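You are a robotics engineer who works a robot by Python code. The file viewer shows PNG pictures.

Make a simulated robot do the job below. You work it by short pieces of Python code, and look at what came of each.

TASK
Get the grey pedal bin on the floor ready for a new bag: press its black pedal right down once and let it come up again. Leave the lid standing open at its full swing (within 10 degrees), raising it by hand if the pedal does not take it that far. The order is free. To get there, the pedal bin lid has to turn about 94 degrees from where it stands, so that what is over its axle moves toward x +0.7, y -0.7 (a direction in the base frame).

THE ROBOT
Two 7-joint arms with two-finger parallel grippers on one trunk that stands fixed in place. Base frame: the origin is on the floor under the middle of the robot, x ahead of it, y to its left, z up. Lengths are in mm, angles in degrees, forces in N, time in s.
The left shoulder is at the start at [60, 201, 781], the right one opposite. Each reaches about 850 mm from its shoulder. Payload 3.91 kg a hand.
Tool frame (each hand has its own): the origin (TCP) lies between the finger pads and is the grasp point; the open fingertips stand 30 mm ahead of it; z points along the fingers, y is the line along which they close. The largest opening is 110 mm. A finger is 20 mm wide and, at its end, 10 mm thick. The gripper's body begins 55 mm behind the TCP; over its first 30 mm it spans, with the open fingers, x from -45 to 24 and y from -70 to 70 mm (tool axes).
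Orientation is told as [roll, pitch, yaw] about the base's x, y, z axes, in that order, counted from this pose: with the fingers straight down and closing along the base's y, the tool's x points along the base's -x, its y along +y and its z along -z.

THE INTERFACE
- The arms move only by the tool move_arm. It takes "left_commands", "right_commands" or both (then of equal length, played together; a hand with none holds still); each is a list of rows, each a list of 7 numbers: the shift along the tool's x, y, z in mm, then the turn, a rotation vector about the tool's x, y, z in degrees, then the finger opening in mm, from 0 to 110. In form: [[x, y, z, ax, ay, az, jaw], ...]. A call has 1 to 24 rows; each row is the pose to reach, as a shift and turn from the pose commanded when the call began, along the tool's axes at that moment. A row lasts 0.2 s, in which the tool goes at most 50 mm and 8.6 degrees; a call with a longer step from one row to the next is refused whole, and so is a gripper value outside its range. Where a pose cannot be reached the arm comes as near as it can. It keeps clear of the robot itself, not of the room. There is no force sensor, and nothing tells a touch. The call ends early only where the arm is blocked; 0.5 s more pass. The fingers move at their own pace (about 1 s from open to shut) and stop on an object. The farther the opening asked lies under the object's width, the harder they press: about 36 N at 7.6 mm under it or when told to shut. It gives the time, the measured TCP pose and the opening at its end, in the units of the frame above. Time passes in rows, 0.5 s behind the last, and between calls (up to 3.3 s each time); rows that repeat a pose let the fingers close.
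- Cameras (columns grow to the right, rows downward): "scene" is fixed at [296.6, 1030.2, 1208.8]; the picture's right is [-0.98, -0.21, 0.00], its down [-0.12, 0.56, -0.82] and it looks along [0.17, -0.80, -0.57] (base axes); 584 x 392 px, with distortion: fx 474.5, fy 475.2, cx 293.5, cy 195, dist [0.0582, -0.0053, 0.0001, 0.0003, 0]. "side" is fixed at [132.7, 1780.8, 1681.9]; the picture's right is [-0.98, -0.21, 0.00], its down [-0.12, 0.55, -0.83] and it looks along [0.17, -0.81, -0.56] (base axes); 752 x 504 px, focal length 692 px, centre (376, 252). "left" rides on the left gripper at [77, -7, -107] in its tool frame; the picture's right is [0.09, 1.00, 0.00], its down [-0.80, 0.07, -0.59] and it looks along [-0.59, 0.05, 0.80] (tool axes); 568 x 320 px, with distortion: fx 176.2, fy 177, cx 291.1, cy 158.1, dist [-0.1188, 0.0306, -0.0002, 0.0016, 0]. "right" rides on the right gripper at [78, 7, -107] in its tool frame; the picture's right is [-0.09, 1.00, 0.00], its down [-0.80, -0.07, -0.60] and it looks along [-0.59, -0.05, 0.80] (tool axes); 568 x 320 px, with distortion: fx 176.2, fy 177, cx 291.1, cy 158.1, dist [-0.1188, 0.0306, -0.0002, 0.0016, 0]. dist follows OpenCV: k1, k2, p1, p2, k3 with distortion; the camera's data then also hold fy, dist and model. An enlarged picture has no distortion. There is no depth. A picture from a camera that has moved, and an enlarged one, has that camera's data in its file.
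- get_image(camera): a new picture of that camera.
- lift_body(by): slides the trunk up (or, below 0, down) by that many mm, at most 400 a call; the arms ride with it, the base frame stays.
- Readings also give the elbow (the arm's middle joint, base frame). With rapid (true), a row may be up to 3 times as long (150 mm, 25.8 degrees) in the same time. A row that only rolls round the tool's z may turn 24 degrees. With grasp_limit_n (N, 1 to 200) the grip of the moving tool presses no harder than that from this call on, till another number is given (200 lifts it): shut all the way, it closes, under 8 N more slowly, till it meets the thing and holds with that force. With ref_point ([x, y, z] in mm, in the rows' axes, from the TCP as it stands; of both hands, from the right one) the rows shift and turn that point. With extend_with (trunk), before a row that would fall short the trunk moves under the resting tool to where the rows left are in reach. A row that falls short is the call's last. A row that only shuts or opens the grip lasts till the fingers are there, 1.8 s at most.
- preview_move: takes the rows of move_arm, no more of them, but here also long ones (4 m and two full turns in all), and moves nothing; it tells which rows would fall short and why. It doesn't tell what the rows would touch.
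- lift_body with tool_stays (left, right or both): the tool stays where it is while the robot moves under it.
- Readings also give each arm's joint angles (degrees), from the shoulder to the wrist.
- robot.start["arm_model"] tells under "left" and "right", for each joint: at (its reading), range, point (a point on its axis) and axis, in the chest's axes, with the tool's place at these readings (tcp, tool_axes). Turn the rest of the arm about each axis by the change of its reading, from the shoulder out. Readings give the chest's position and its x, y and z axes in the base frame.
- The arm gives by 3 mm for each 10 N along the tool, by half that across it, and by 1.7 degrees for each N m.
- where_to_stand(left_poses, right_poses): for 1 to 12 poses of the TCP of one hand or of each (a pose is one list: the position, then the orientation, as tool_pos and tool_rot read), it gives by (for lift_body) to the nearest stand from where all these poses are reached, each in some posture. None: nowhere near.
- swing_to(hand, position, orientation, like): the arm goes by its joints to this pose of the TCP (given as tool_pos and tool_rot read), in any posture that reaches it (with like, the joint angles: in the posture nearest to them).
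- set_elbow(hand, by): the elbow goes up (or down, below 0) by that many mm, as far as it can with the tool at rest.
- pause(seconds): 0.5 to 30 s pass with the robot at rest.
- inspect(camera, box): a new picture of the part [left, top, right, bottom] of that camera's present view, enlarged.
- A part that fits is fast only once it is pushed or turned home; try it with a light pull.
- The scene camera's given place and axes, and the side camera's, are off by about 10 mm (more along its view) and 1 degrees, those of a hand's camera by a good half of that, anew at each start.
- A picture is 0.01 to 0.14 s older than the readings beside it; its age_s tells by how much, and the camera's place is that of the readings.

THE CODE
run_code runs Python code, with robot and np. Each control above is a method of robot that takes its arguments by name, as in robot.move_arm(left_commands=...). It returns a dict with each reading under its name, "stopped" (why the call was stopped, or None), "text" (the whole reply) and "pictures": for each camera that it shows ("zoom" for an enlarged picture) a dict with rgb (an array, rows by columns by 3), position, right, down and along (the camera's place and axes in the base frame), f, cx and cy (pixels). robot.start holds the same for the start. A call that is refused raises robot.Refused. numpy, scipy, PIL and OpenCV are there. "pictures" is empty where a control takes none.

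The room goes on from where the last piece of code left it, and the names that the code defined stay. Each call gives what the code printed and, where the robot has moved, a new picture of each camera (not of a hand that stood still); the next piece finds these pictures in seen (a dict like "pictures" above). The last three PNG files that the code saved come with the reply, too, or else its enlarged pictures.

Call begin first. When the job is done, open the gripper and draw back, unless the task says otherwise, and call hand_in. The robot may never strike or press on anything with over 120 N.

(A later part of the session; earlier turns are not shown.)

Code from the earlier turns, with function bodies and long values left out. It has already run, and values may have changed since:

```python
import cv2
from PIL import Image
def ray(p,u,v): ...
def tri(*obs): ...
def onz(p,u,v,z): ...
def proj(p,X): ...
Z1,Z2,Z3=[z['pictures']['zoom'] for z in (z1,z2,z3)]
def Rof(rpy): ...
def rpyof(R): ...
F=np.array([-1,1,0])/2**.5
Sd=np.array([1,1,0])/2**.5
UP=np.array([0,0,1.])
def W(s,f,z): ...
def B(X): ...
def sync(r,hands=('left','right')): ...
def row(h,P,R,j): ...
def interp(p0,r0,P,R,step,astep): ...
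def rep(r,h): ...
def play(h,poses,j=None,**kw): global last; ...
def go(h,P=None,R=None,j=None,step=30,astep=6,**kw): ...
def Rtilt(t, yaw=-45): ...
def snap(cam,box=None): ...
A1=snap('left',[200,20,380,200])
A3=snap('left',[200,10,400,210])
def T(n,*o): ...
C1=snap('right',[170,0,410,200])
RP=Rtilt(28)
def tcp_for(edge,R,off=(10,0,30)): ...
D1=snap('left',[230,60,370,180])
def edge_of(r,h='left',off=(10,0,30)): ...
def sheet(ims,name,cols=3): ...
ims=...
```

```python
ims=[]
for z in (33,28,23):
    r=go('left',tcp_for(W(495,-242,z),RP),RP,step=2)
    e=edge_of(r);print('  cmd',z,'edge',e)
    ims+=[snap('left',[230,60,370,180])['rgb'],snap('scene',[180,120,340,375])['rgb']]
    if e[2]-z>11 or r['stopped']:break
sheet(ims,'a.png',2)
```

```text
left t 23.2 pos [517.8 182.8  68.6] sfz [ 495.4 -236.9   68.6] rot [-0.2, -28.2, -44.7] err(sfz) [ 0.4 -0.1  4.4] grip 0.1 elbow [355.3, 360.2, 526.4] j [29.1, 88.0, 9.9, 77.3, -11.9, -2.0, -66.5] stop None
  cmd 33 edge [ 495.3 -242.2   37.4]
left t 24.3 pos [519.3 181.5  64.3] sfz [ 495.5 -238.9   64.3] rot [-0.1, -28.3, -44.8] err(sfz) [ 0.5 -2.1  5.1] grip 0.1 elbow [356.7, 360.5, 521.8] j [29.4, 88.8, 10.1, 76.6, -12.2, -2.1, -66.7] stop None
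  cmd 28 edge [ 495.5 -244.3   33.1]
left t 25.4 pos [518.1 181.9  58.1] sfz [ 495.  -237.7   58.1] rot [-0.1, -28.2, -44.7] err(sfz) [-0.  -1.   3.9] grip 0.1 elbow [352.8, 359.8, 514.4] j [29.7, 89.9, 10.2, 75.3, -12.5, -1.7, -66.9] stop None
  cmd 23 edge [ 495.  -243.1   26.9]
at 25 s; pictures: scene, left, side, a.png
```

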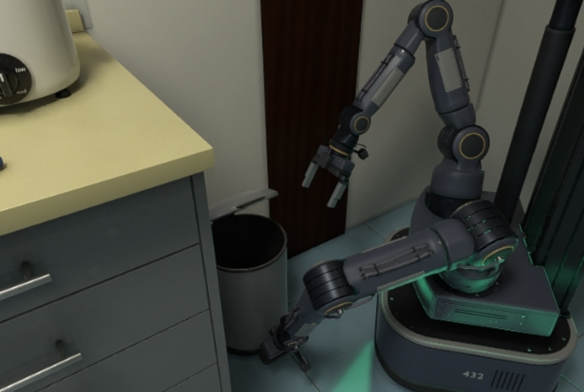

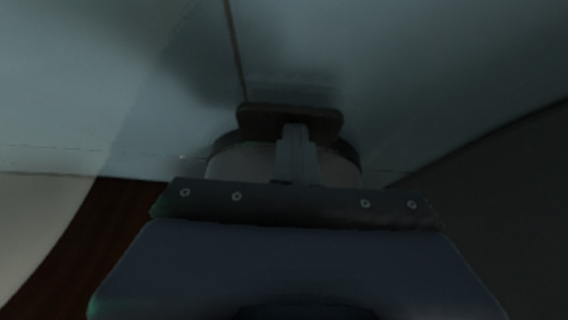

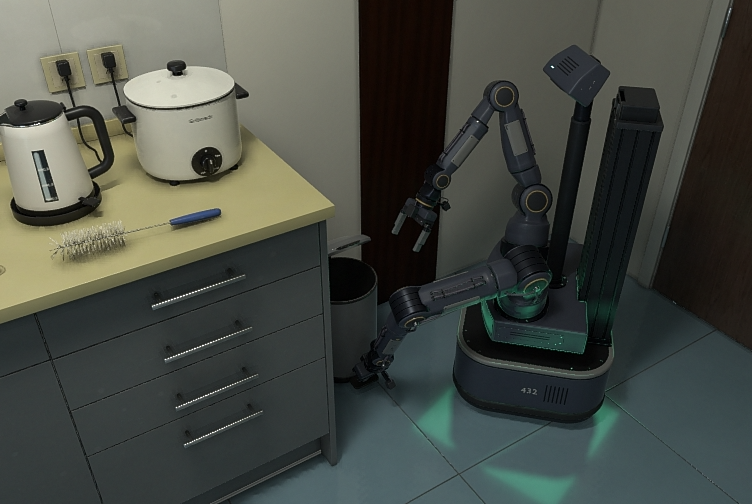

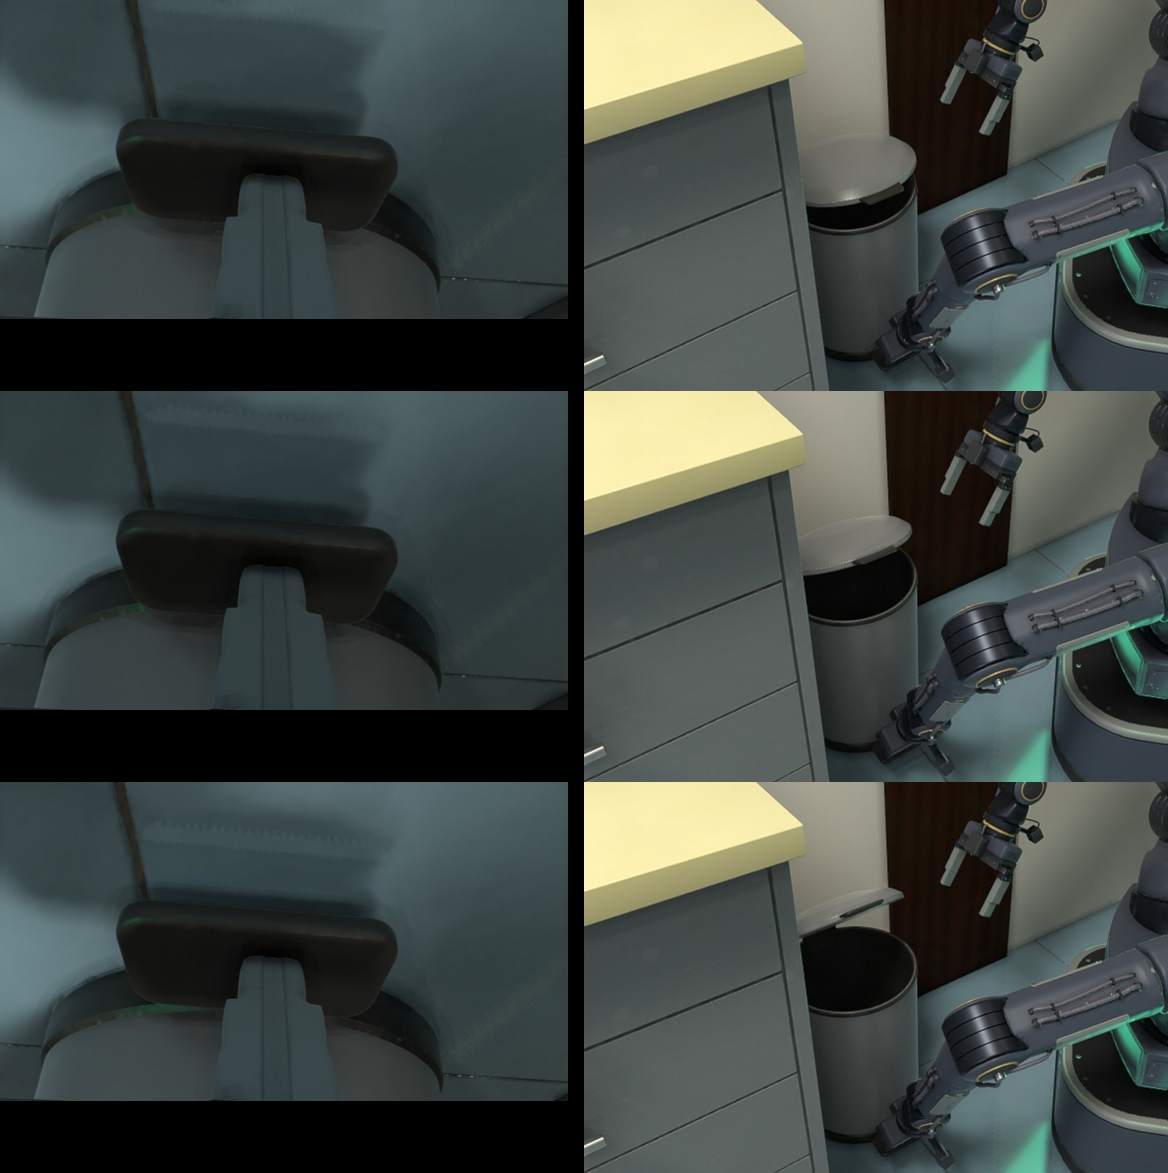

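```python
ims=[]
for z in (19,15,11):
    r=go('left',tcp_for(W(495,-242,z),RP),RP,step=2)
    e=edge_of(r);print('  cmd',z,'edge',e)
    ims+=[snap('left',[230,60,370,180])['rgb'],snap('scene',[180,120,340,375])['rgb']]
    if e[2]-z>7.5 or r['stopped']:break
sheet(ims,'a.png',2)
```

```text
left t 26.2 pos [519.3 180.6  55.5] sfz [ 494.9 -239.5   55.5] rot [0.0, -28.2, -44.9] err(sfz) [-0.1 -2.8  5.3] grip 0.1 elbow [355.2, 359.0, 510.8] j [29.8, 90.5, 10.3, 74.7, -12.7, -1.8, -67.1] stop None
  cmd 19 edge [ 494.9 -244.9   24.3]
left t 27.1 pos [518.6 182.6  50.1] sfz [ 495.8 -237.6   50.1] rot [-0.2, -28.2, -44.8] err(sfz) [ 0.8 -0.8  3.9] grip 0.1 elbow [351.9, 356.6, 506.4] j [30.3, 91.2, 10.6, 73.8, -13.0, -1.5, -67.3] stop None
  cmd 15 edge [ 495.7 -243.    18.9]
left t 27.9 pos [519.9 181.6  46. ] sfz [ 496.  -239.2   46. ] rot [-0.2, -28.3, -44.8] err(sfz) [ 1.  -2.5  3.8] grip 0.1 elbow [350.3, 355.6, 504.2] j [30.4, 91.9, 10.8, 73.0, -13.2, -1.4, -67.4] stop None
  cmd 11 edge [ 495.9 -244.6   14.8]
at 28 s; pictures: scene, left, side, a.png
```

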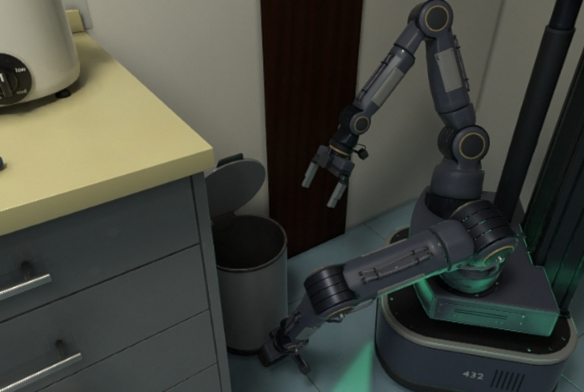

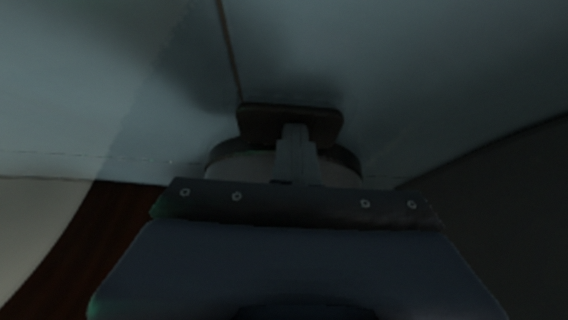

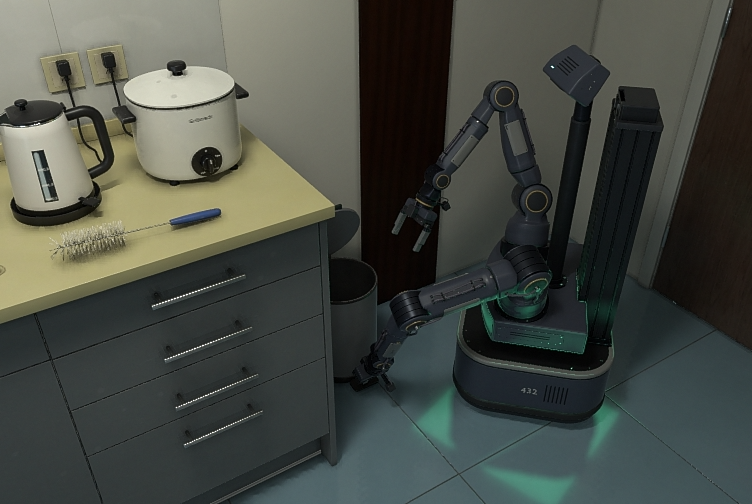

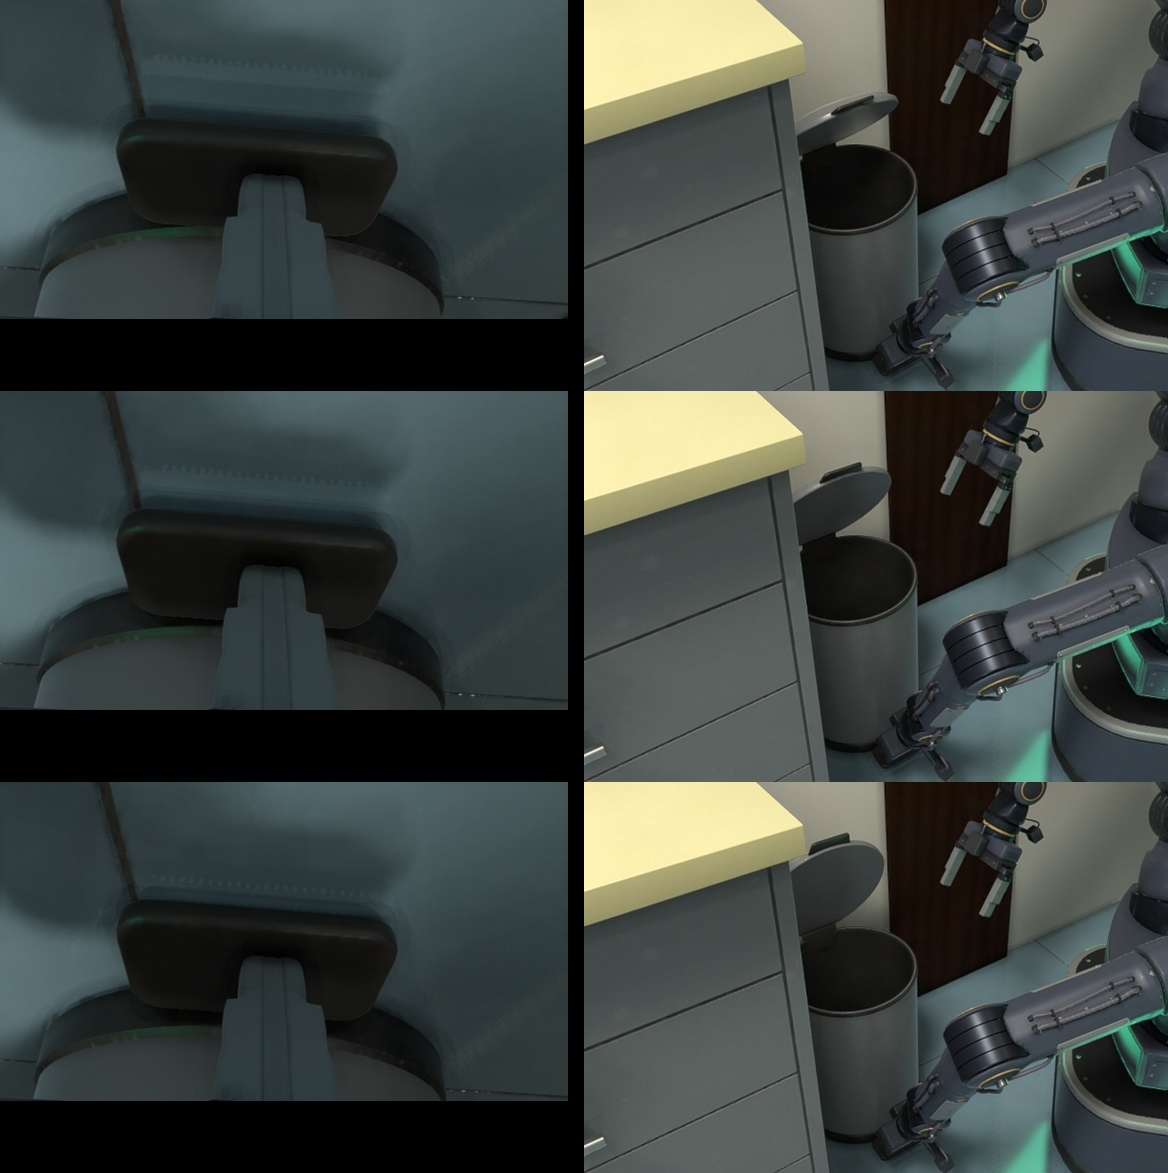

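```python
ims=[]
for z in (8,5,2):
    r=go('left',tcp_for(W(495,-242,z),RP),RP,step=1.5)
    e=edge_of(r);print('  cmd',z,'edge',e)
    ims+=[snap('left',[230,60,370,180])['rgb'],snap('scene',[180,120,340,375])['rgb']]
    if e[2]-z>7.5 or r['stopped']:break
sheet(ims,'a.png',2)
```

```text
left t 28.4 pos [519.9 181.6  45.9] sfz [ 496.  -239.2   45.9] rot [-0.2, -28.3, -44.7] err(sfz) [ 1.  -2.5  6.7] grip 0.1 elbow [350.3, 355.6, 504.2] j [30.5, 92.0, 10.8, 72.9, -13.3, -1.3, -67.4] stop None
  cmd 8 edge [ 496.  -244.6   14.7]
left t 29.1 pos [519.8 181.7  45.8] sfz [ 496.  -239.1   45.8] rot [-0.2, -28.6, -44.6] err(sfz) [ 1.  -2.3  9.6] grip 0.1 elbow [349.8, 358.0, 505.4] j [30.7, 92.1, 11.1, 72.7, -13.5, -1.2, -67.5] stop None
  cmd 5 edge [ 496.  -244.7   14.7]
at 29 s; pictures: scene, side, a.png
```

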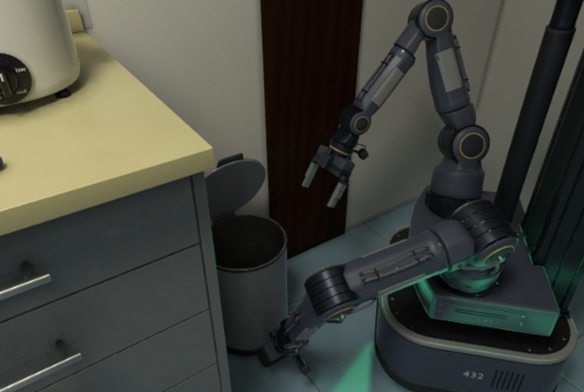

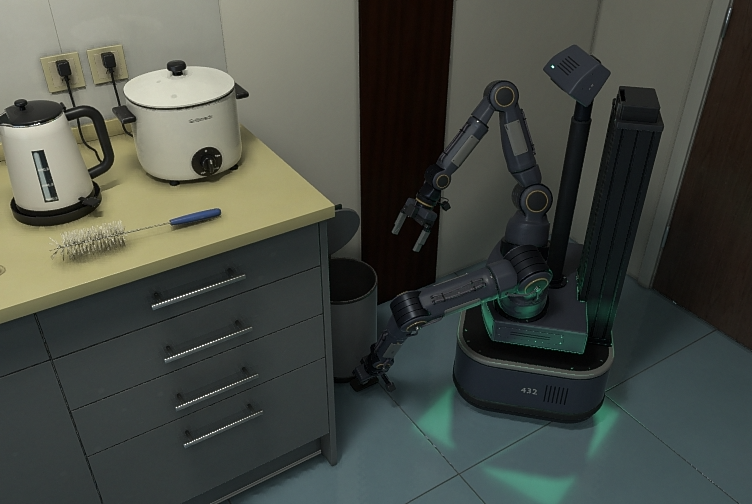

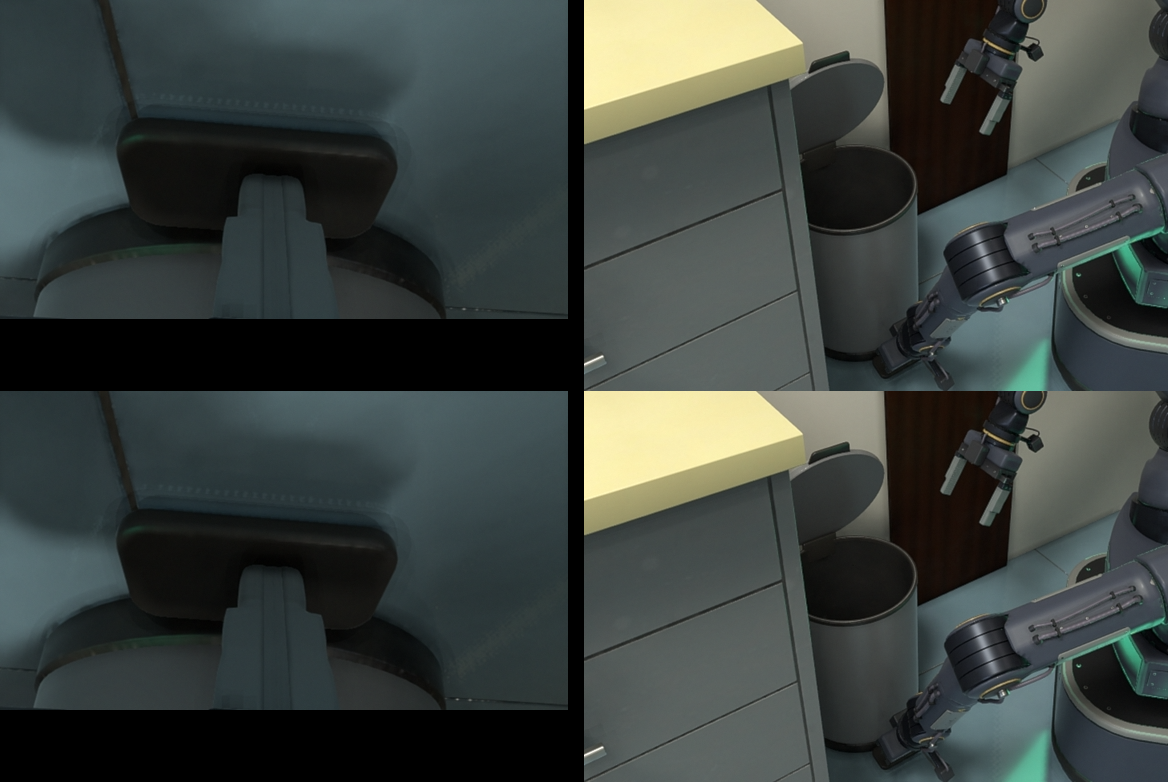

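```python
r=go('left',tcp_for(W(495,-242,8),RP),RP,step=1.5);print(edge_of(r))
E0=snap('scene',[195,140,305,280])
go('right',W(260,-400,540),Rof([0,-50,45]))
E1=snap('right',[170,10,410,190])
go('right',W(290,-330,640),Rof([0,-40,30]))
E2=snap('right',[170,10,410,190])
```

```text
left t 29.5 pos [519.9 181.7  45.9] sfz [ 496.1 -239.1   45.9] rot [-0.3, -28.6, -44.6] err(sfz) [ 1.1 -2.4  6.7] grip 0.1 elbow [349.8, 358.0, 505.4] j [30.7, 92.1, 11.0, 72.8, -13.5, -1.1, -67.5] stop None
[ 496.  -244.7   14.8]
right t 30.8 pos [ 466.5 -100.5  540.1] sfz [ 258.8 -400.9  540.1] rot [0.2, -49.9, 44.9] err(sfz) [-1.2 -0.9  0.1] grip 110.1 elbow [153.4, -372.9, 847.2] j [35.3, 19.8, 46.9, 122.9, -4.5, 7.8, -41.8] stop None
right t 32.2 pos [436.1 -27.1 641.5] sfz [ 289.2 -327.5  641.5] rot [-0.5, -40.1, 30.0] err(sfz) [-0.8  2.5  1.5] grip 110.1 elbow [106.9, -295.2, 894.4] j [-25.6, 8.3, 9.9, 112.6, -34.8, 34.0, 23.8] stop None
at 32 s; pictures: scene, right, side, 073_zoom.png, 075_zoom.png, 077_zoom.png
```

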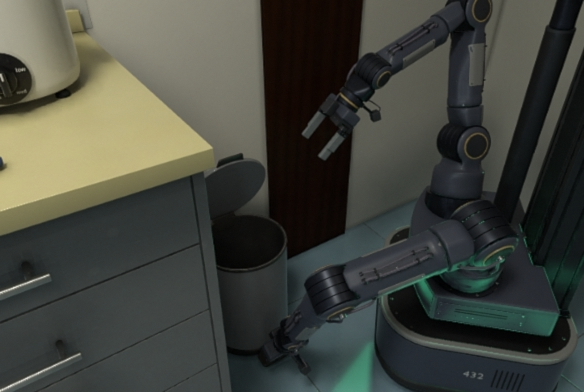

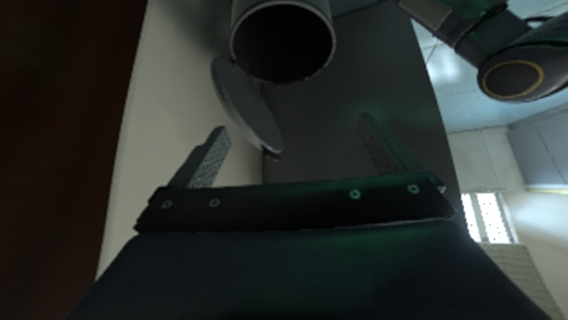

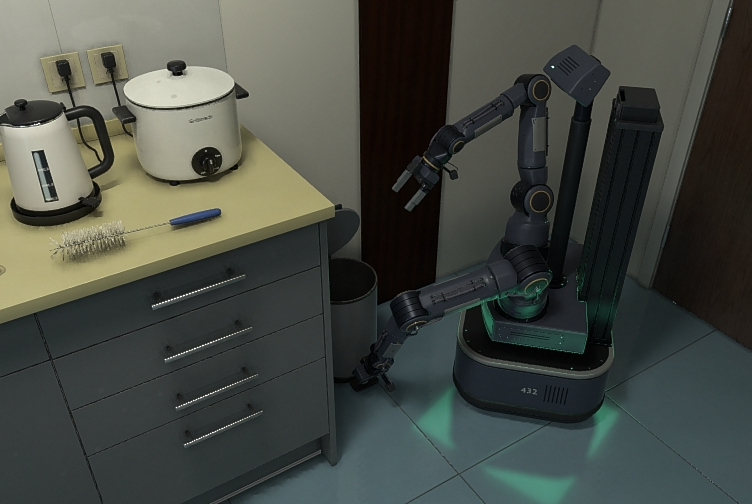

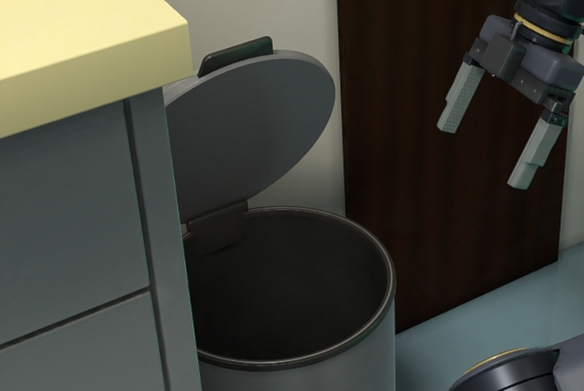

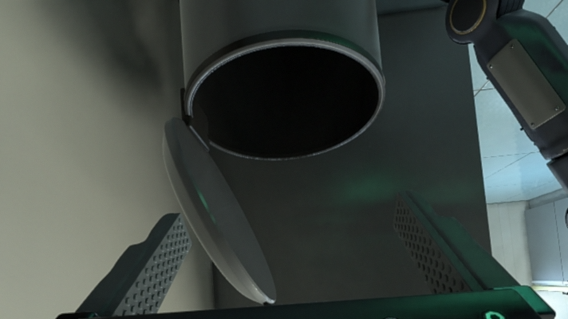

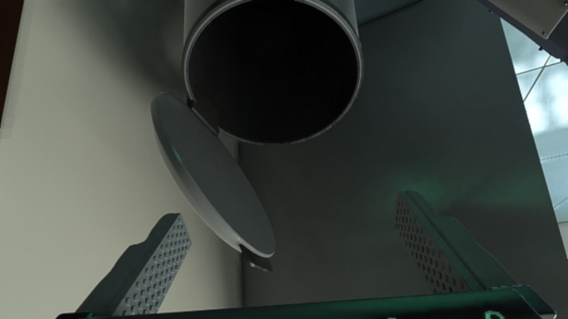

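```python
from scipy.optimize import least_squares
def circ(c,rad,ang,n=720):
    t=np.linspace(0,2*np.pi,n);a=np.radians(ang)
    u=F*np.cos(a)+UP*np.sin(a)
    return W(*c)+rad*(np.outer(np.cos(t),u)+np.outer(np.sin(t),Sd))
def resid(C,obs):
    out=[]
    for p,pts in obs:
        uv=proj(p,C).T
        for q in pts:
            d=np.linalg.norm(uv-q,axis=1);i=min(d.argmin(),len(uv)-2);t=uv[i+1]-uv[i];t/=np.linalg.norm(t)
            out.append(t[0]*(q[1]-uv[i,1])-t[1]*(q[0]-uv[i,0]))
    return np.array(out)
rim=[(E1,[(187,100),(210,68),(250,48),(290,42),(340,50),(375,72),(383,97),(370,125),(330,149),(280,159),(235,155)]),
     (E2,[(187,65),(195,28),(215,5),(320,3),(350,30),(362,70),(350,105),(320,133),(275,144),(235,137)])]
o=least_squares(lambda x:resid(circ(x[:3],x[3],0),rim),[495,-395,340,110],diff_step=1e-3);print(o.x,np.abs(o.fun).mean());RIM=o.x
lid=[(E1,[(190,190),(215,240),(245,278),(272,301),(274,280),(255,232),(230,185),(205,145)]),
     (E2,[(160,95),(215,135),(245,175),(270,220),(275,245),(265,257),(240,237),(200,190),(170,145),(157,110)])]
o=least_squares(lambda x:resid(circ(x[:3],x[3],x[4]),lid),[495,-460,450,112,65],diff_step=1e-3);print(o.x,np.abs(o.fun).mean());LID=o.x
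ims=[]
for p in (E0,E1,E2):
    im=np.ascontiguousarray((255*(p['rgb']/255.)**.6).astype(np.uint8))
    for C in (circ(RIM[:3],RIM[3],0,90),circ(LID[:3],LID[3],LID[4],90)):
        for q in proj(p,C).T: cv2.circle(im,(int(round(q[0])),int(round(q[1]))),1,(255,0,0),-1)
    ims.append(im)
sheet(ims,'a.png',2)
```

```text
[ 476.8 -399.2  340.9  118.9] 1.438282859361867
[ 515.7 -492.4  439.9  144.4   68.7] 2.7379726848136317
at 32 s; pictures: a.png
```

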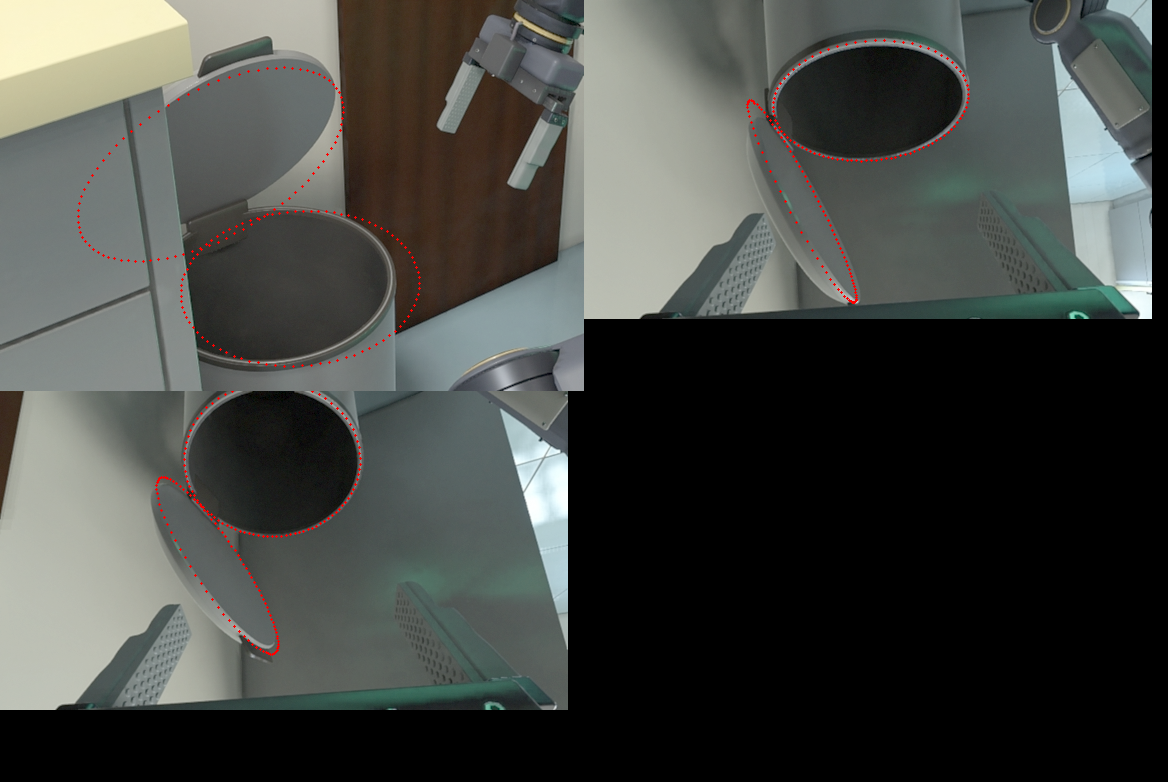

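```python
RL=Rof([0,-72,-22])
def tip(P,R=None): return P-(RL if R is None else R)@np.array([0,0,30.])
p1=tip(W(420,-330,580));p2=tip(W(475,-380,525));p3=tip(W(475,-535,530))
pv=robot.preview_move(right_commands=[row('right',p,RL,0) for p in (p1,p2,p3)]);print(pv['text'])
```

```text
every row is in reach
at 32 s; pictures: scene, side
```

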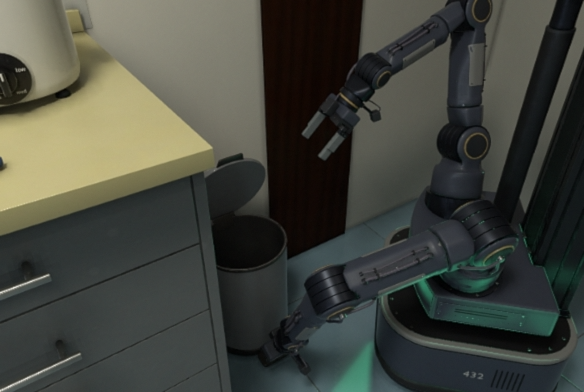

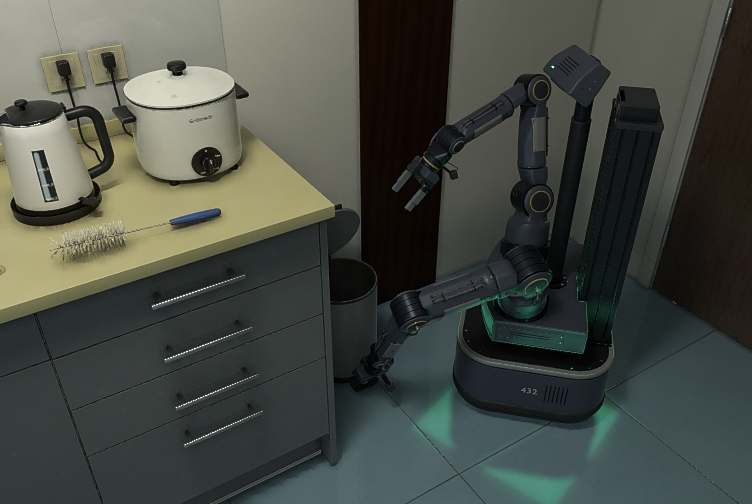

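```python
r=go('right',p1,RL,j=0,step=25,astep=5)
G1=snap('right',[150,0,430,190])
if not r['stopped']:
    r=go('right',p2,RL,step=15)
    G2=snap('right',[150,0,430,190])
G3=snap('scene',[195,140,305,280])
print(edge_of(r))
```

```text
right t 35.3 pos [500.9  76.  590.3] sfz [ 407.9 -300.4  590.3] rot [-0.1, -72.1, -22.1] err(sfz) [-0.9  3.3  1. ] grip 0.1 elbow [204.4, -69.2, 845.4] j [-56.3, 50.9, -3.5, 93.9, -90.4, 74.6, 125.5] stop None
right t 37.5 pos [577.4  79.2 534.8] sfz [ 464.3 -352.3  534.8] rot [-0.2, -72.1, -21.8] err(sfz) [0.4 1.5 0.5] grip 0.1 elbow [251.2, -43.4, 795.1] j [-49.6, 62.1, -6.5, 82.5, -95.0, 67.8, 126.1] stop None
[ 496.  -244.7   14.8]
at 38 s; pictures: scene, right, side, 082_zoom.png, 084_zoom.png, 085_zoom.png
```

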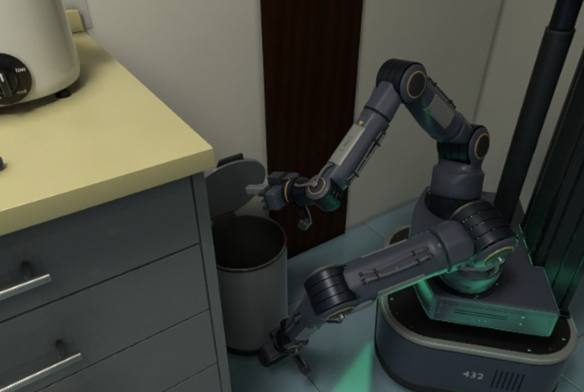

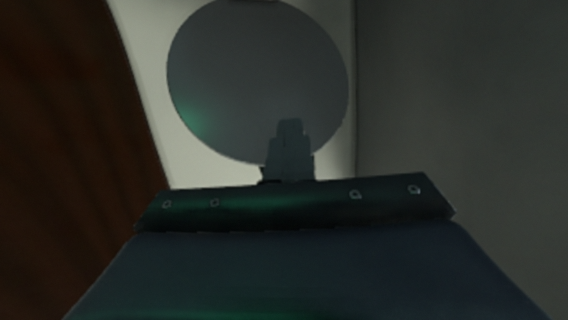

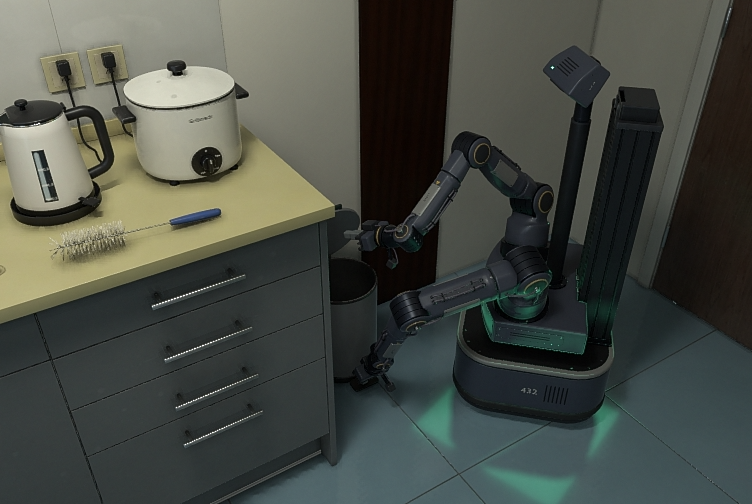

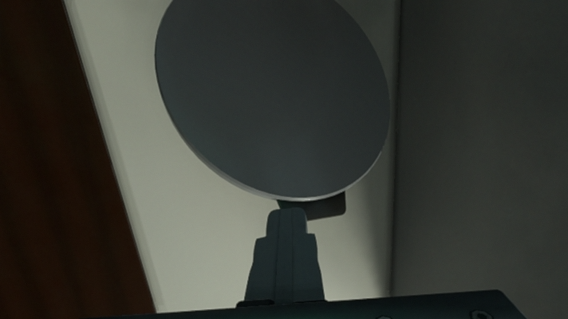

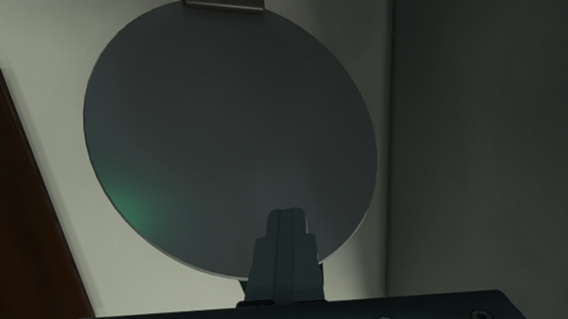

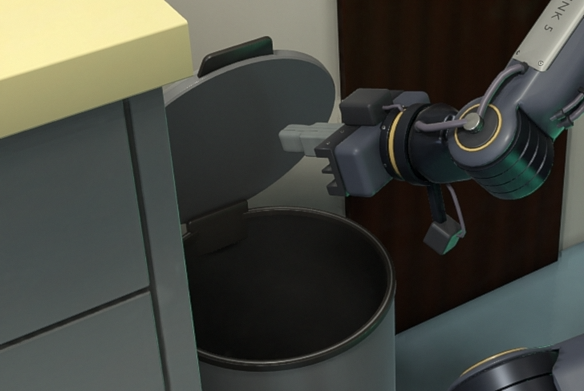

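```python
lid2=[(G1,[(172,0),(157,35),(156,75),(175,128),(215,170),(290,198),(335,192),(375,160),(390,110),(380,60),(335,3)]),
      (G2,[(150,13),(105,48),(84,110),(97,175),(140,232),(200,268),(335,250),(368,205),(377,155),(355,85),(310,35)]),
      (E2,[(215,135),(245,175),(270,220),(275,245)]),(E1,[(274,280),(255,232),(230,185)])]
o=least_squares(lambda x:resid(circ(x[:3],x[3],x[4]),lid2),[495,-460,450,118,65],diff_step=1e-3);print(o.x,np.abs(o.fun).mean());LID=o.x
a=np.radians(LID[4]);print('lower edge',LID[1]-LID[3]*np.cos(a),LID[2]-LID[3]*np.sin(a),'f at z=525',LID[1]+(525-LID[2])/np.tan(a))
ims=[]
for p in (G1,G2,E1,E2):
    im=np.ascontiguousarray((255*(p['rgb']/255.)**.6).astype(np.uint8))
    for C in (circ(LID[:3],LID[3],LID[4],90),):
        for q in proj(p,C).T: cv2.circle(im,(int(round(q[0])),int(round(q[1]))),1,(255,0,0),-1)
    ims.append(im)
sheet(ims,'a.png',2)
```

```text
[ 489.9 -475.5  455.   122.9   68.2] 1.4421769894574188
lower edge -521.0841802583296 340.86559106999215 f at z=525 -447.54755378045013
at 38 s; pictures: a.png
```

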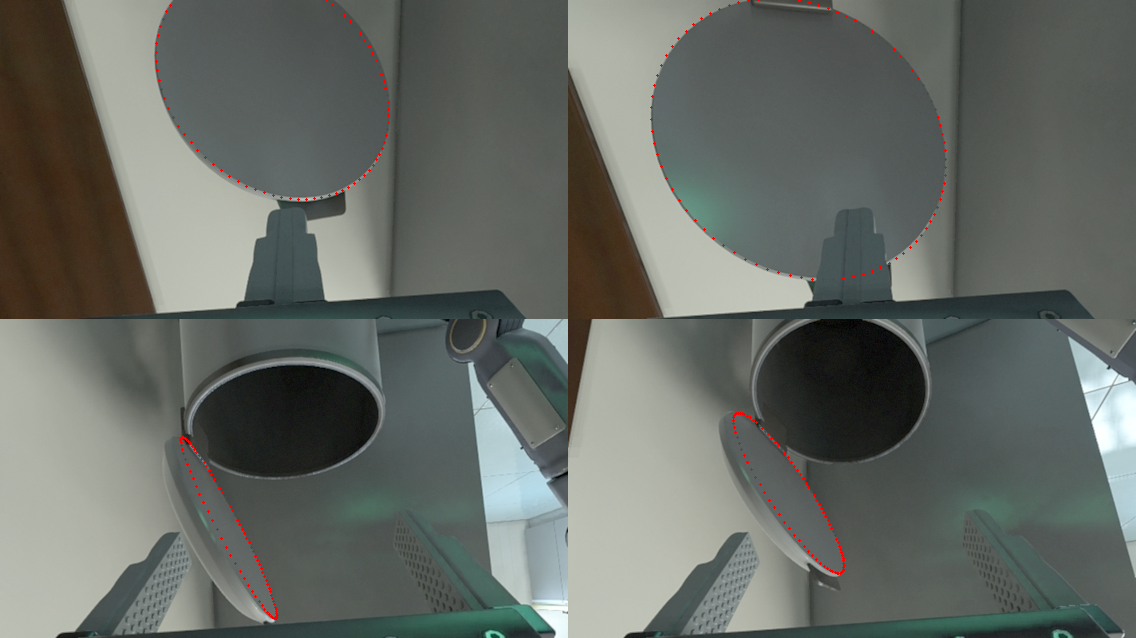

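```python
ims=[]
for f,z,st in ((-425,522,12),(-460,527,4),(-495,531,4)):
    r=go('right',tip(W(482,f,z)),RL,step=st)
    print('  tip',edge_of(r,'right',(0,0,30)),'left',edge_of(r))
    H1=snap('right',[150,0,430,190]);H2=snap('scene',[195,140,305,280])
    ims+=[H1['rgb'],H2['rgb']]
    if r['stopped']:break
sheet(ims,'a.png',2)
```

```text
right t 38.7 pos [614.1  50.8 532.1] sfz [ 470.2 -398.3  532.1] rot [-0.3, -72.1, -21.8] err(sfz) [-0.7  0.4  0.8] grip 0.1 elbow [268.7, -54.6, 789.5] j [-45.5, 62.2, -8.5, 80.7, -97.6, 63.3, 125.2] stop None
  tip [ 481.3 -424.6  522.9] left [ 496.  -244.7   14.8]
right t 40.8 pos [638.2  26.7 537.8] sfz [ 470.2 -432.4  537.8] rot [-0.3, -72.1, -21.8] err(sfz) [-0.7  1.3  1.5] grip 0.1 elbow [278.8, -70.4, 792.0] j [-42.5, 61.1, -9.8, 79.7, -99.3, 59.9, 123.9] stop None
  tip [ 481.3 -458.7  528.6] left [ 496.  -244.7   14.8]
right t 43.0 pos [663.5   1.1 541. ] sfz [ 469.9 -468.4  541. ] rot [-0.2, -72.1, -21.9] err(sfz) [-0.9  0.3  0.7] grip 0.1 elbow [286.3, -84.7, 789.1] j [-39.4, 60.4, -11.0, 78.0, -100.8, 56.4, 122.4] stop None
  tip [ 481.  -494.7  531.8] left [ 496.  -244.7   14.8]
at 43 s; pictures: scene, right, side, a.png
```

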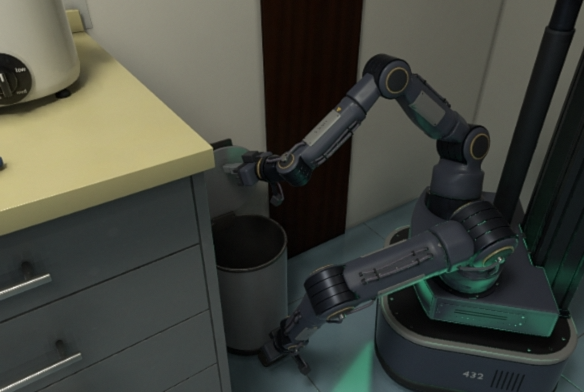

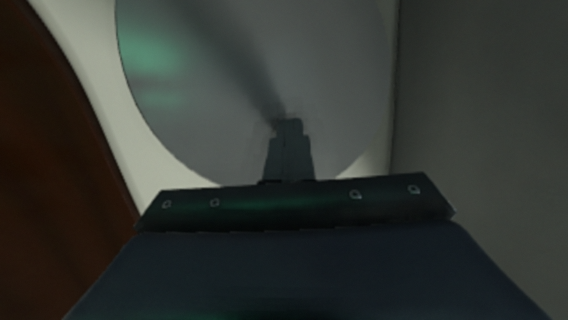

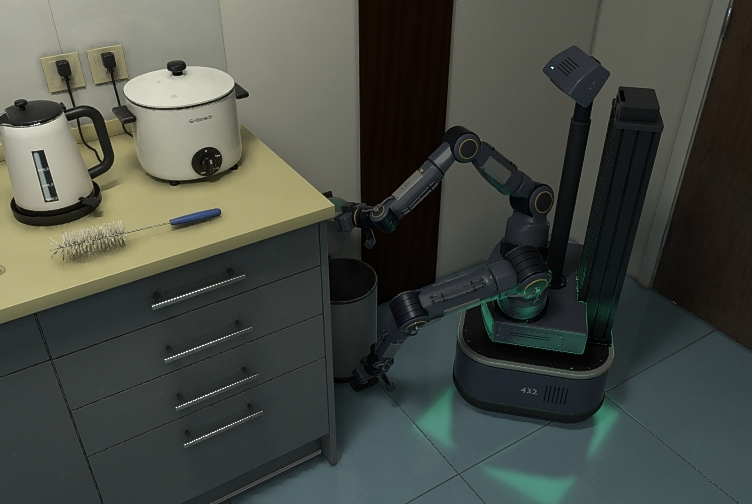

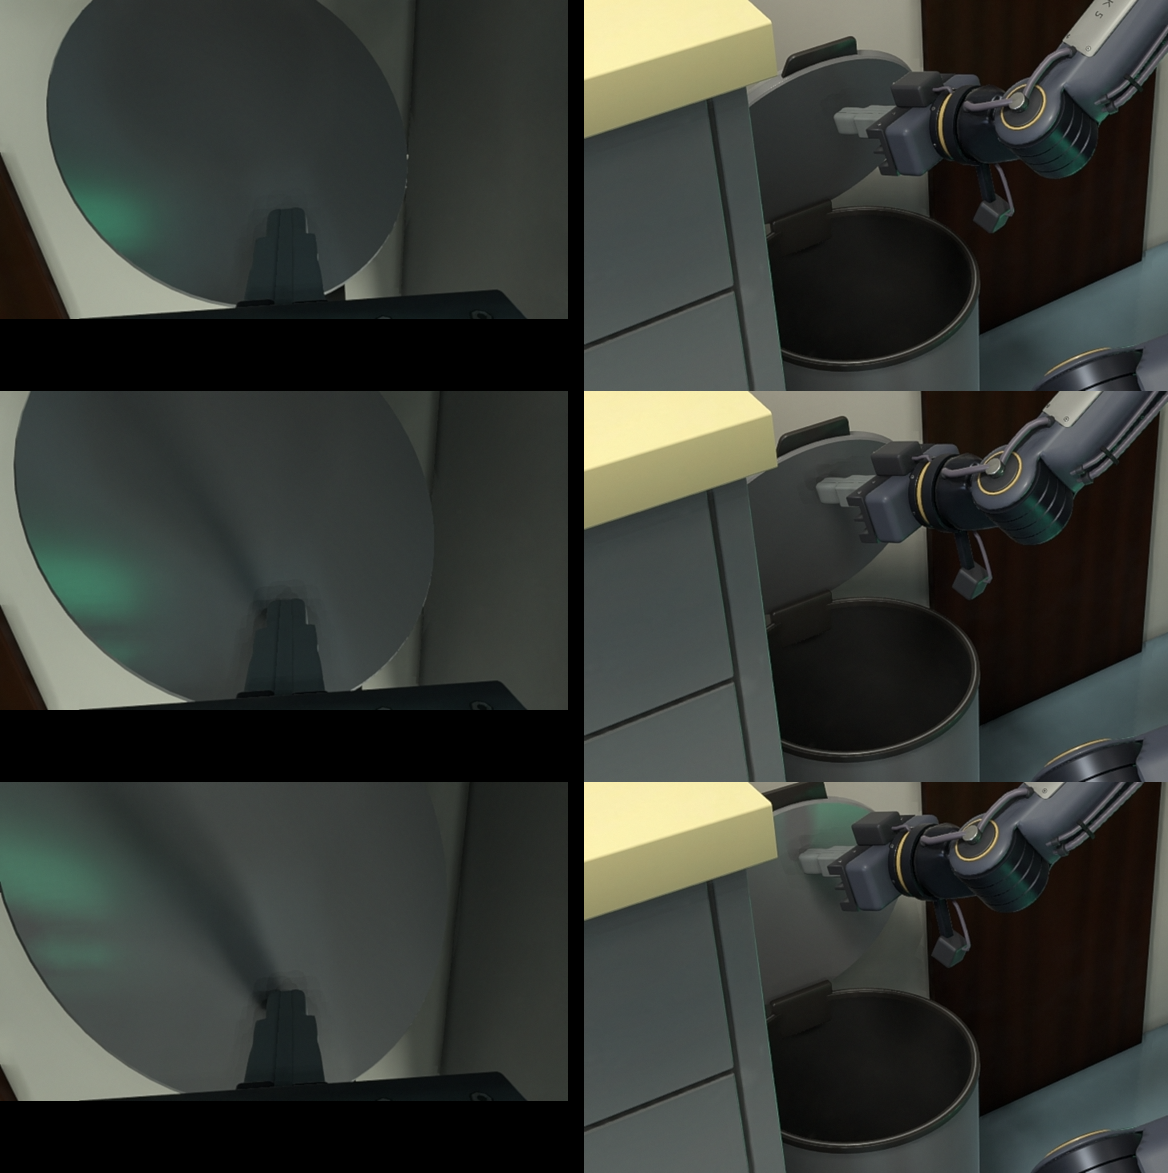

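```python
ims=[]
for f,z,st in ((-506,532,2),(-514,532,2),(-521,532,2)):
    r=go('right',tip(W(482,f,z)),RL,step=st)
    r=robot.pause(seconds=0.8)
    print('  tip',edge_of(r,'right',(0,0,30)),'left',edge_of(r))
    H1=snap('right',[100,0,430,190]);H2=snap('scene',[195,125,305,280])
    ims+=[H1['rgb'],H2['rgb']]
    if r['stopped']:break
sheet(ims,'a.png',2)
```

```text
right t 44.5 pos [671.3  -7.1 541.4] sfz [ 469.7 -479.7  541.4] rot [-0.2, -72.1, -21.8] err(sfz) [-1.2  0.   0.1] grip 0.1 elbow [289.4, -86.7, 790.9] j [-38.4, 60.3, -11.3, 77.4, -101.1, 55.3, 121.9] stop None
  tip [ 480.9 -505.9  532.2] left [ 496.2 -244.7   14.8]
right t 46.5 pos [677.6 -11.2 542. ] sfz [ 471.2 -487.1  542. ] rot [-0.2, -72.1, -21.9] err(sfz) [0.4 0.7 0.7] grip 0.1 elbow [292.3, -88.4, 789.5] j [-37.7, 60.4, -11.6, 76.8, -101.5, 54.6, 121.7] stop None
  tip [ 482.5 -513.1  532.8] left [ 496.2 -244.7   14.8]
right t 48.4 pos [681.6 -17.6 541.4] sfz [ 469.5 -494.4  541.4] rot [0.0, -72.0, -21.9] err(sfz) [-1.3  0.3  0.1] grip 0.1 elbow [296.3, -92.1, 786.8] j [-37.0, 60.4, -11.8, 76.3, -101.7, 53.8, 121.5] stop None
  tip [ 480.5 -520.5  532.1] left [ 496.2 -244.7   14.8]
at 49 s; pictures: scene, right, side, a.png
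```

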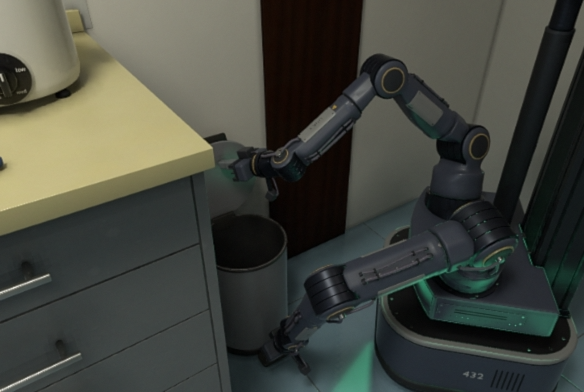

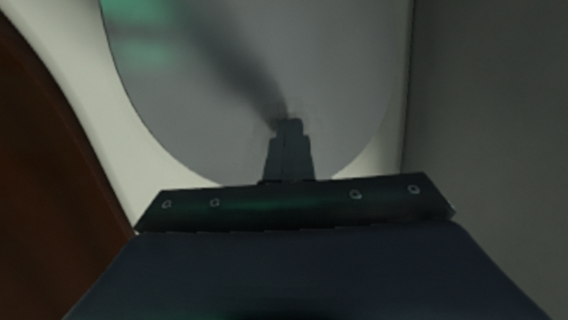

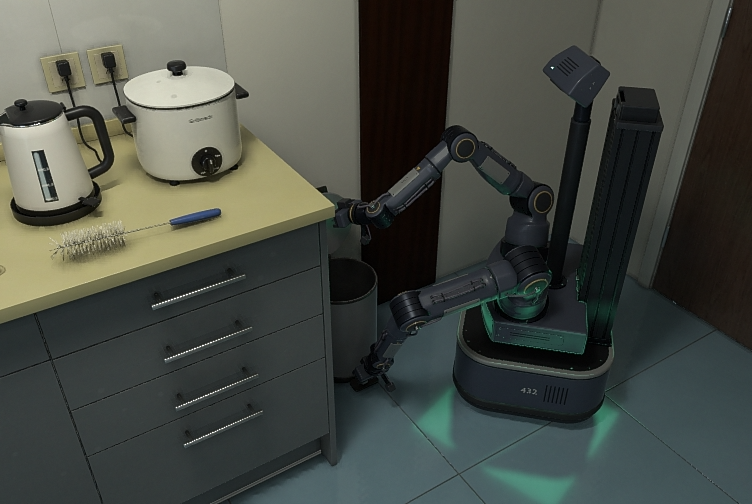

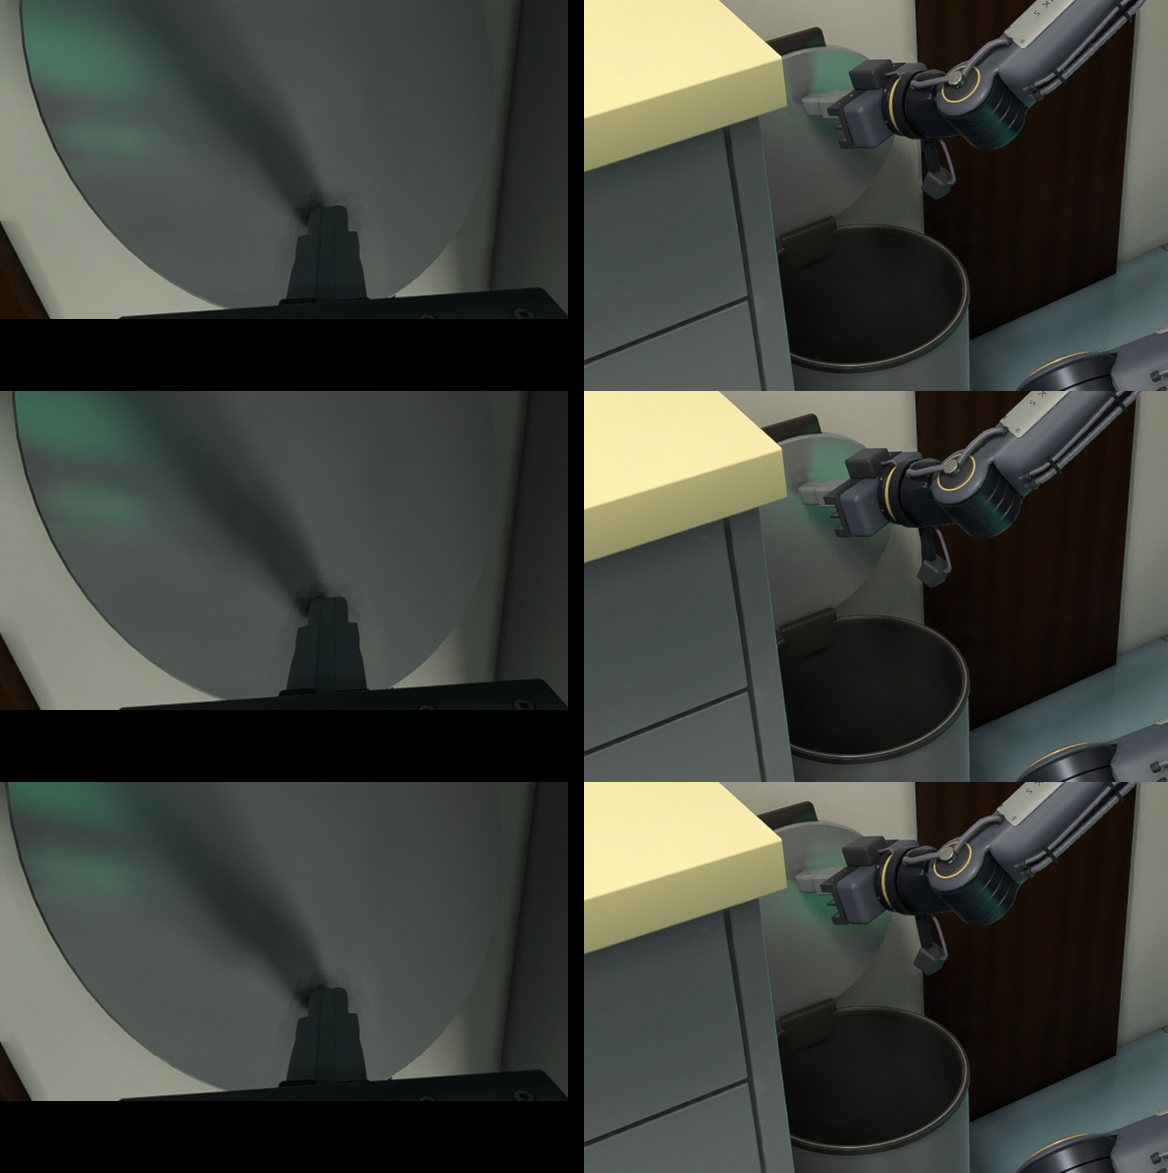

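```python
def ons(p,u,v,s):
    o,d=ray(p,u,v);return B(o+d*(s-o@Sd)/(d@Sd))
K=snap('scene',[195,120,255,160])
for s in (450,460,470,480):
    P0=ons(Z1,323,147,s);P1=ons(E0,271,37,s);P2=ons(H2,230,20,s);Hh=ons(E0,247,201,s)
    A=np.array([P0,P1,P2])[:,1:]
    c=np.linalg.solve(2*(A[1:]-A[0]),(A[1:]**2).sum(1)-(A[0]**2).sum())
    an=np.degrees(np.arctan2(*(A-c).T[::-1]))
    an2=np.degrees(np.arctan2(*(A-Hh[1:]).T[::-1]))
    print(s,A.ravel(),'centre',c,'hinge seen',Hh,'angles',an-an[0],an2-an2[0],np.linalg.norm(A-Hh[1:],axis=1))
```

```text
450 [-298.8  329.9 -481.4  575.5 -579.7  593.2] centre [-579.7  311.8] hinge seen [ 450.  -570.4  324.3] angles [ 0.  65.9 86.3] [ 0.  69.3 90.8] [271.6 266.5 269.1]
460 [-282.1  347.9 -460.9  588.5 -557.2  605.8] centre [-557.2  330.2] hinge seen [ 460.  -548.1  342.5] angles [ 0.  65.9 86.3] [ 0.  69.3 90.8] [266.  261.  263.5]
470 [-265.3  365.9 -440.4  601.5 -534.7  618.4] centre [-534.7  348.5] hinge seen [ 470.  -525.8  360.6] angles [ 0.  65.9 86.3] [ 0.  69.3 90.8] [260.5 255.6 258. ]
480 [-248.6  383.9 -420.   614.4 -512.2  631.1] centre [-512.2  366.9] hinge seen [ 480.  -503.5  378.7] angles [ 0.  65.9 86.3] [ 0.  69.3 90.8] [254.9 250.1 252.5]
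at 49 s; pictures: 110_zoom.png
```

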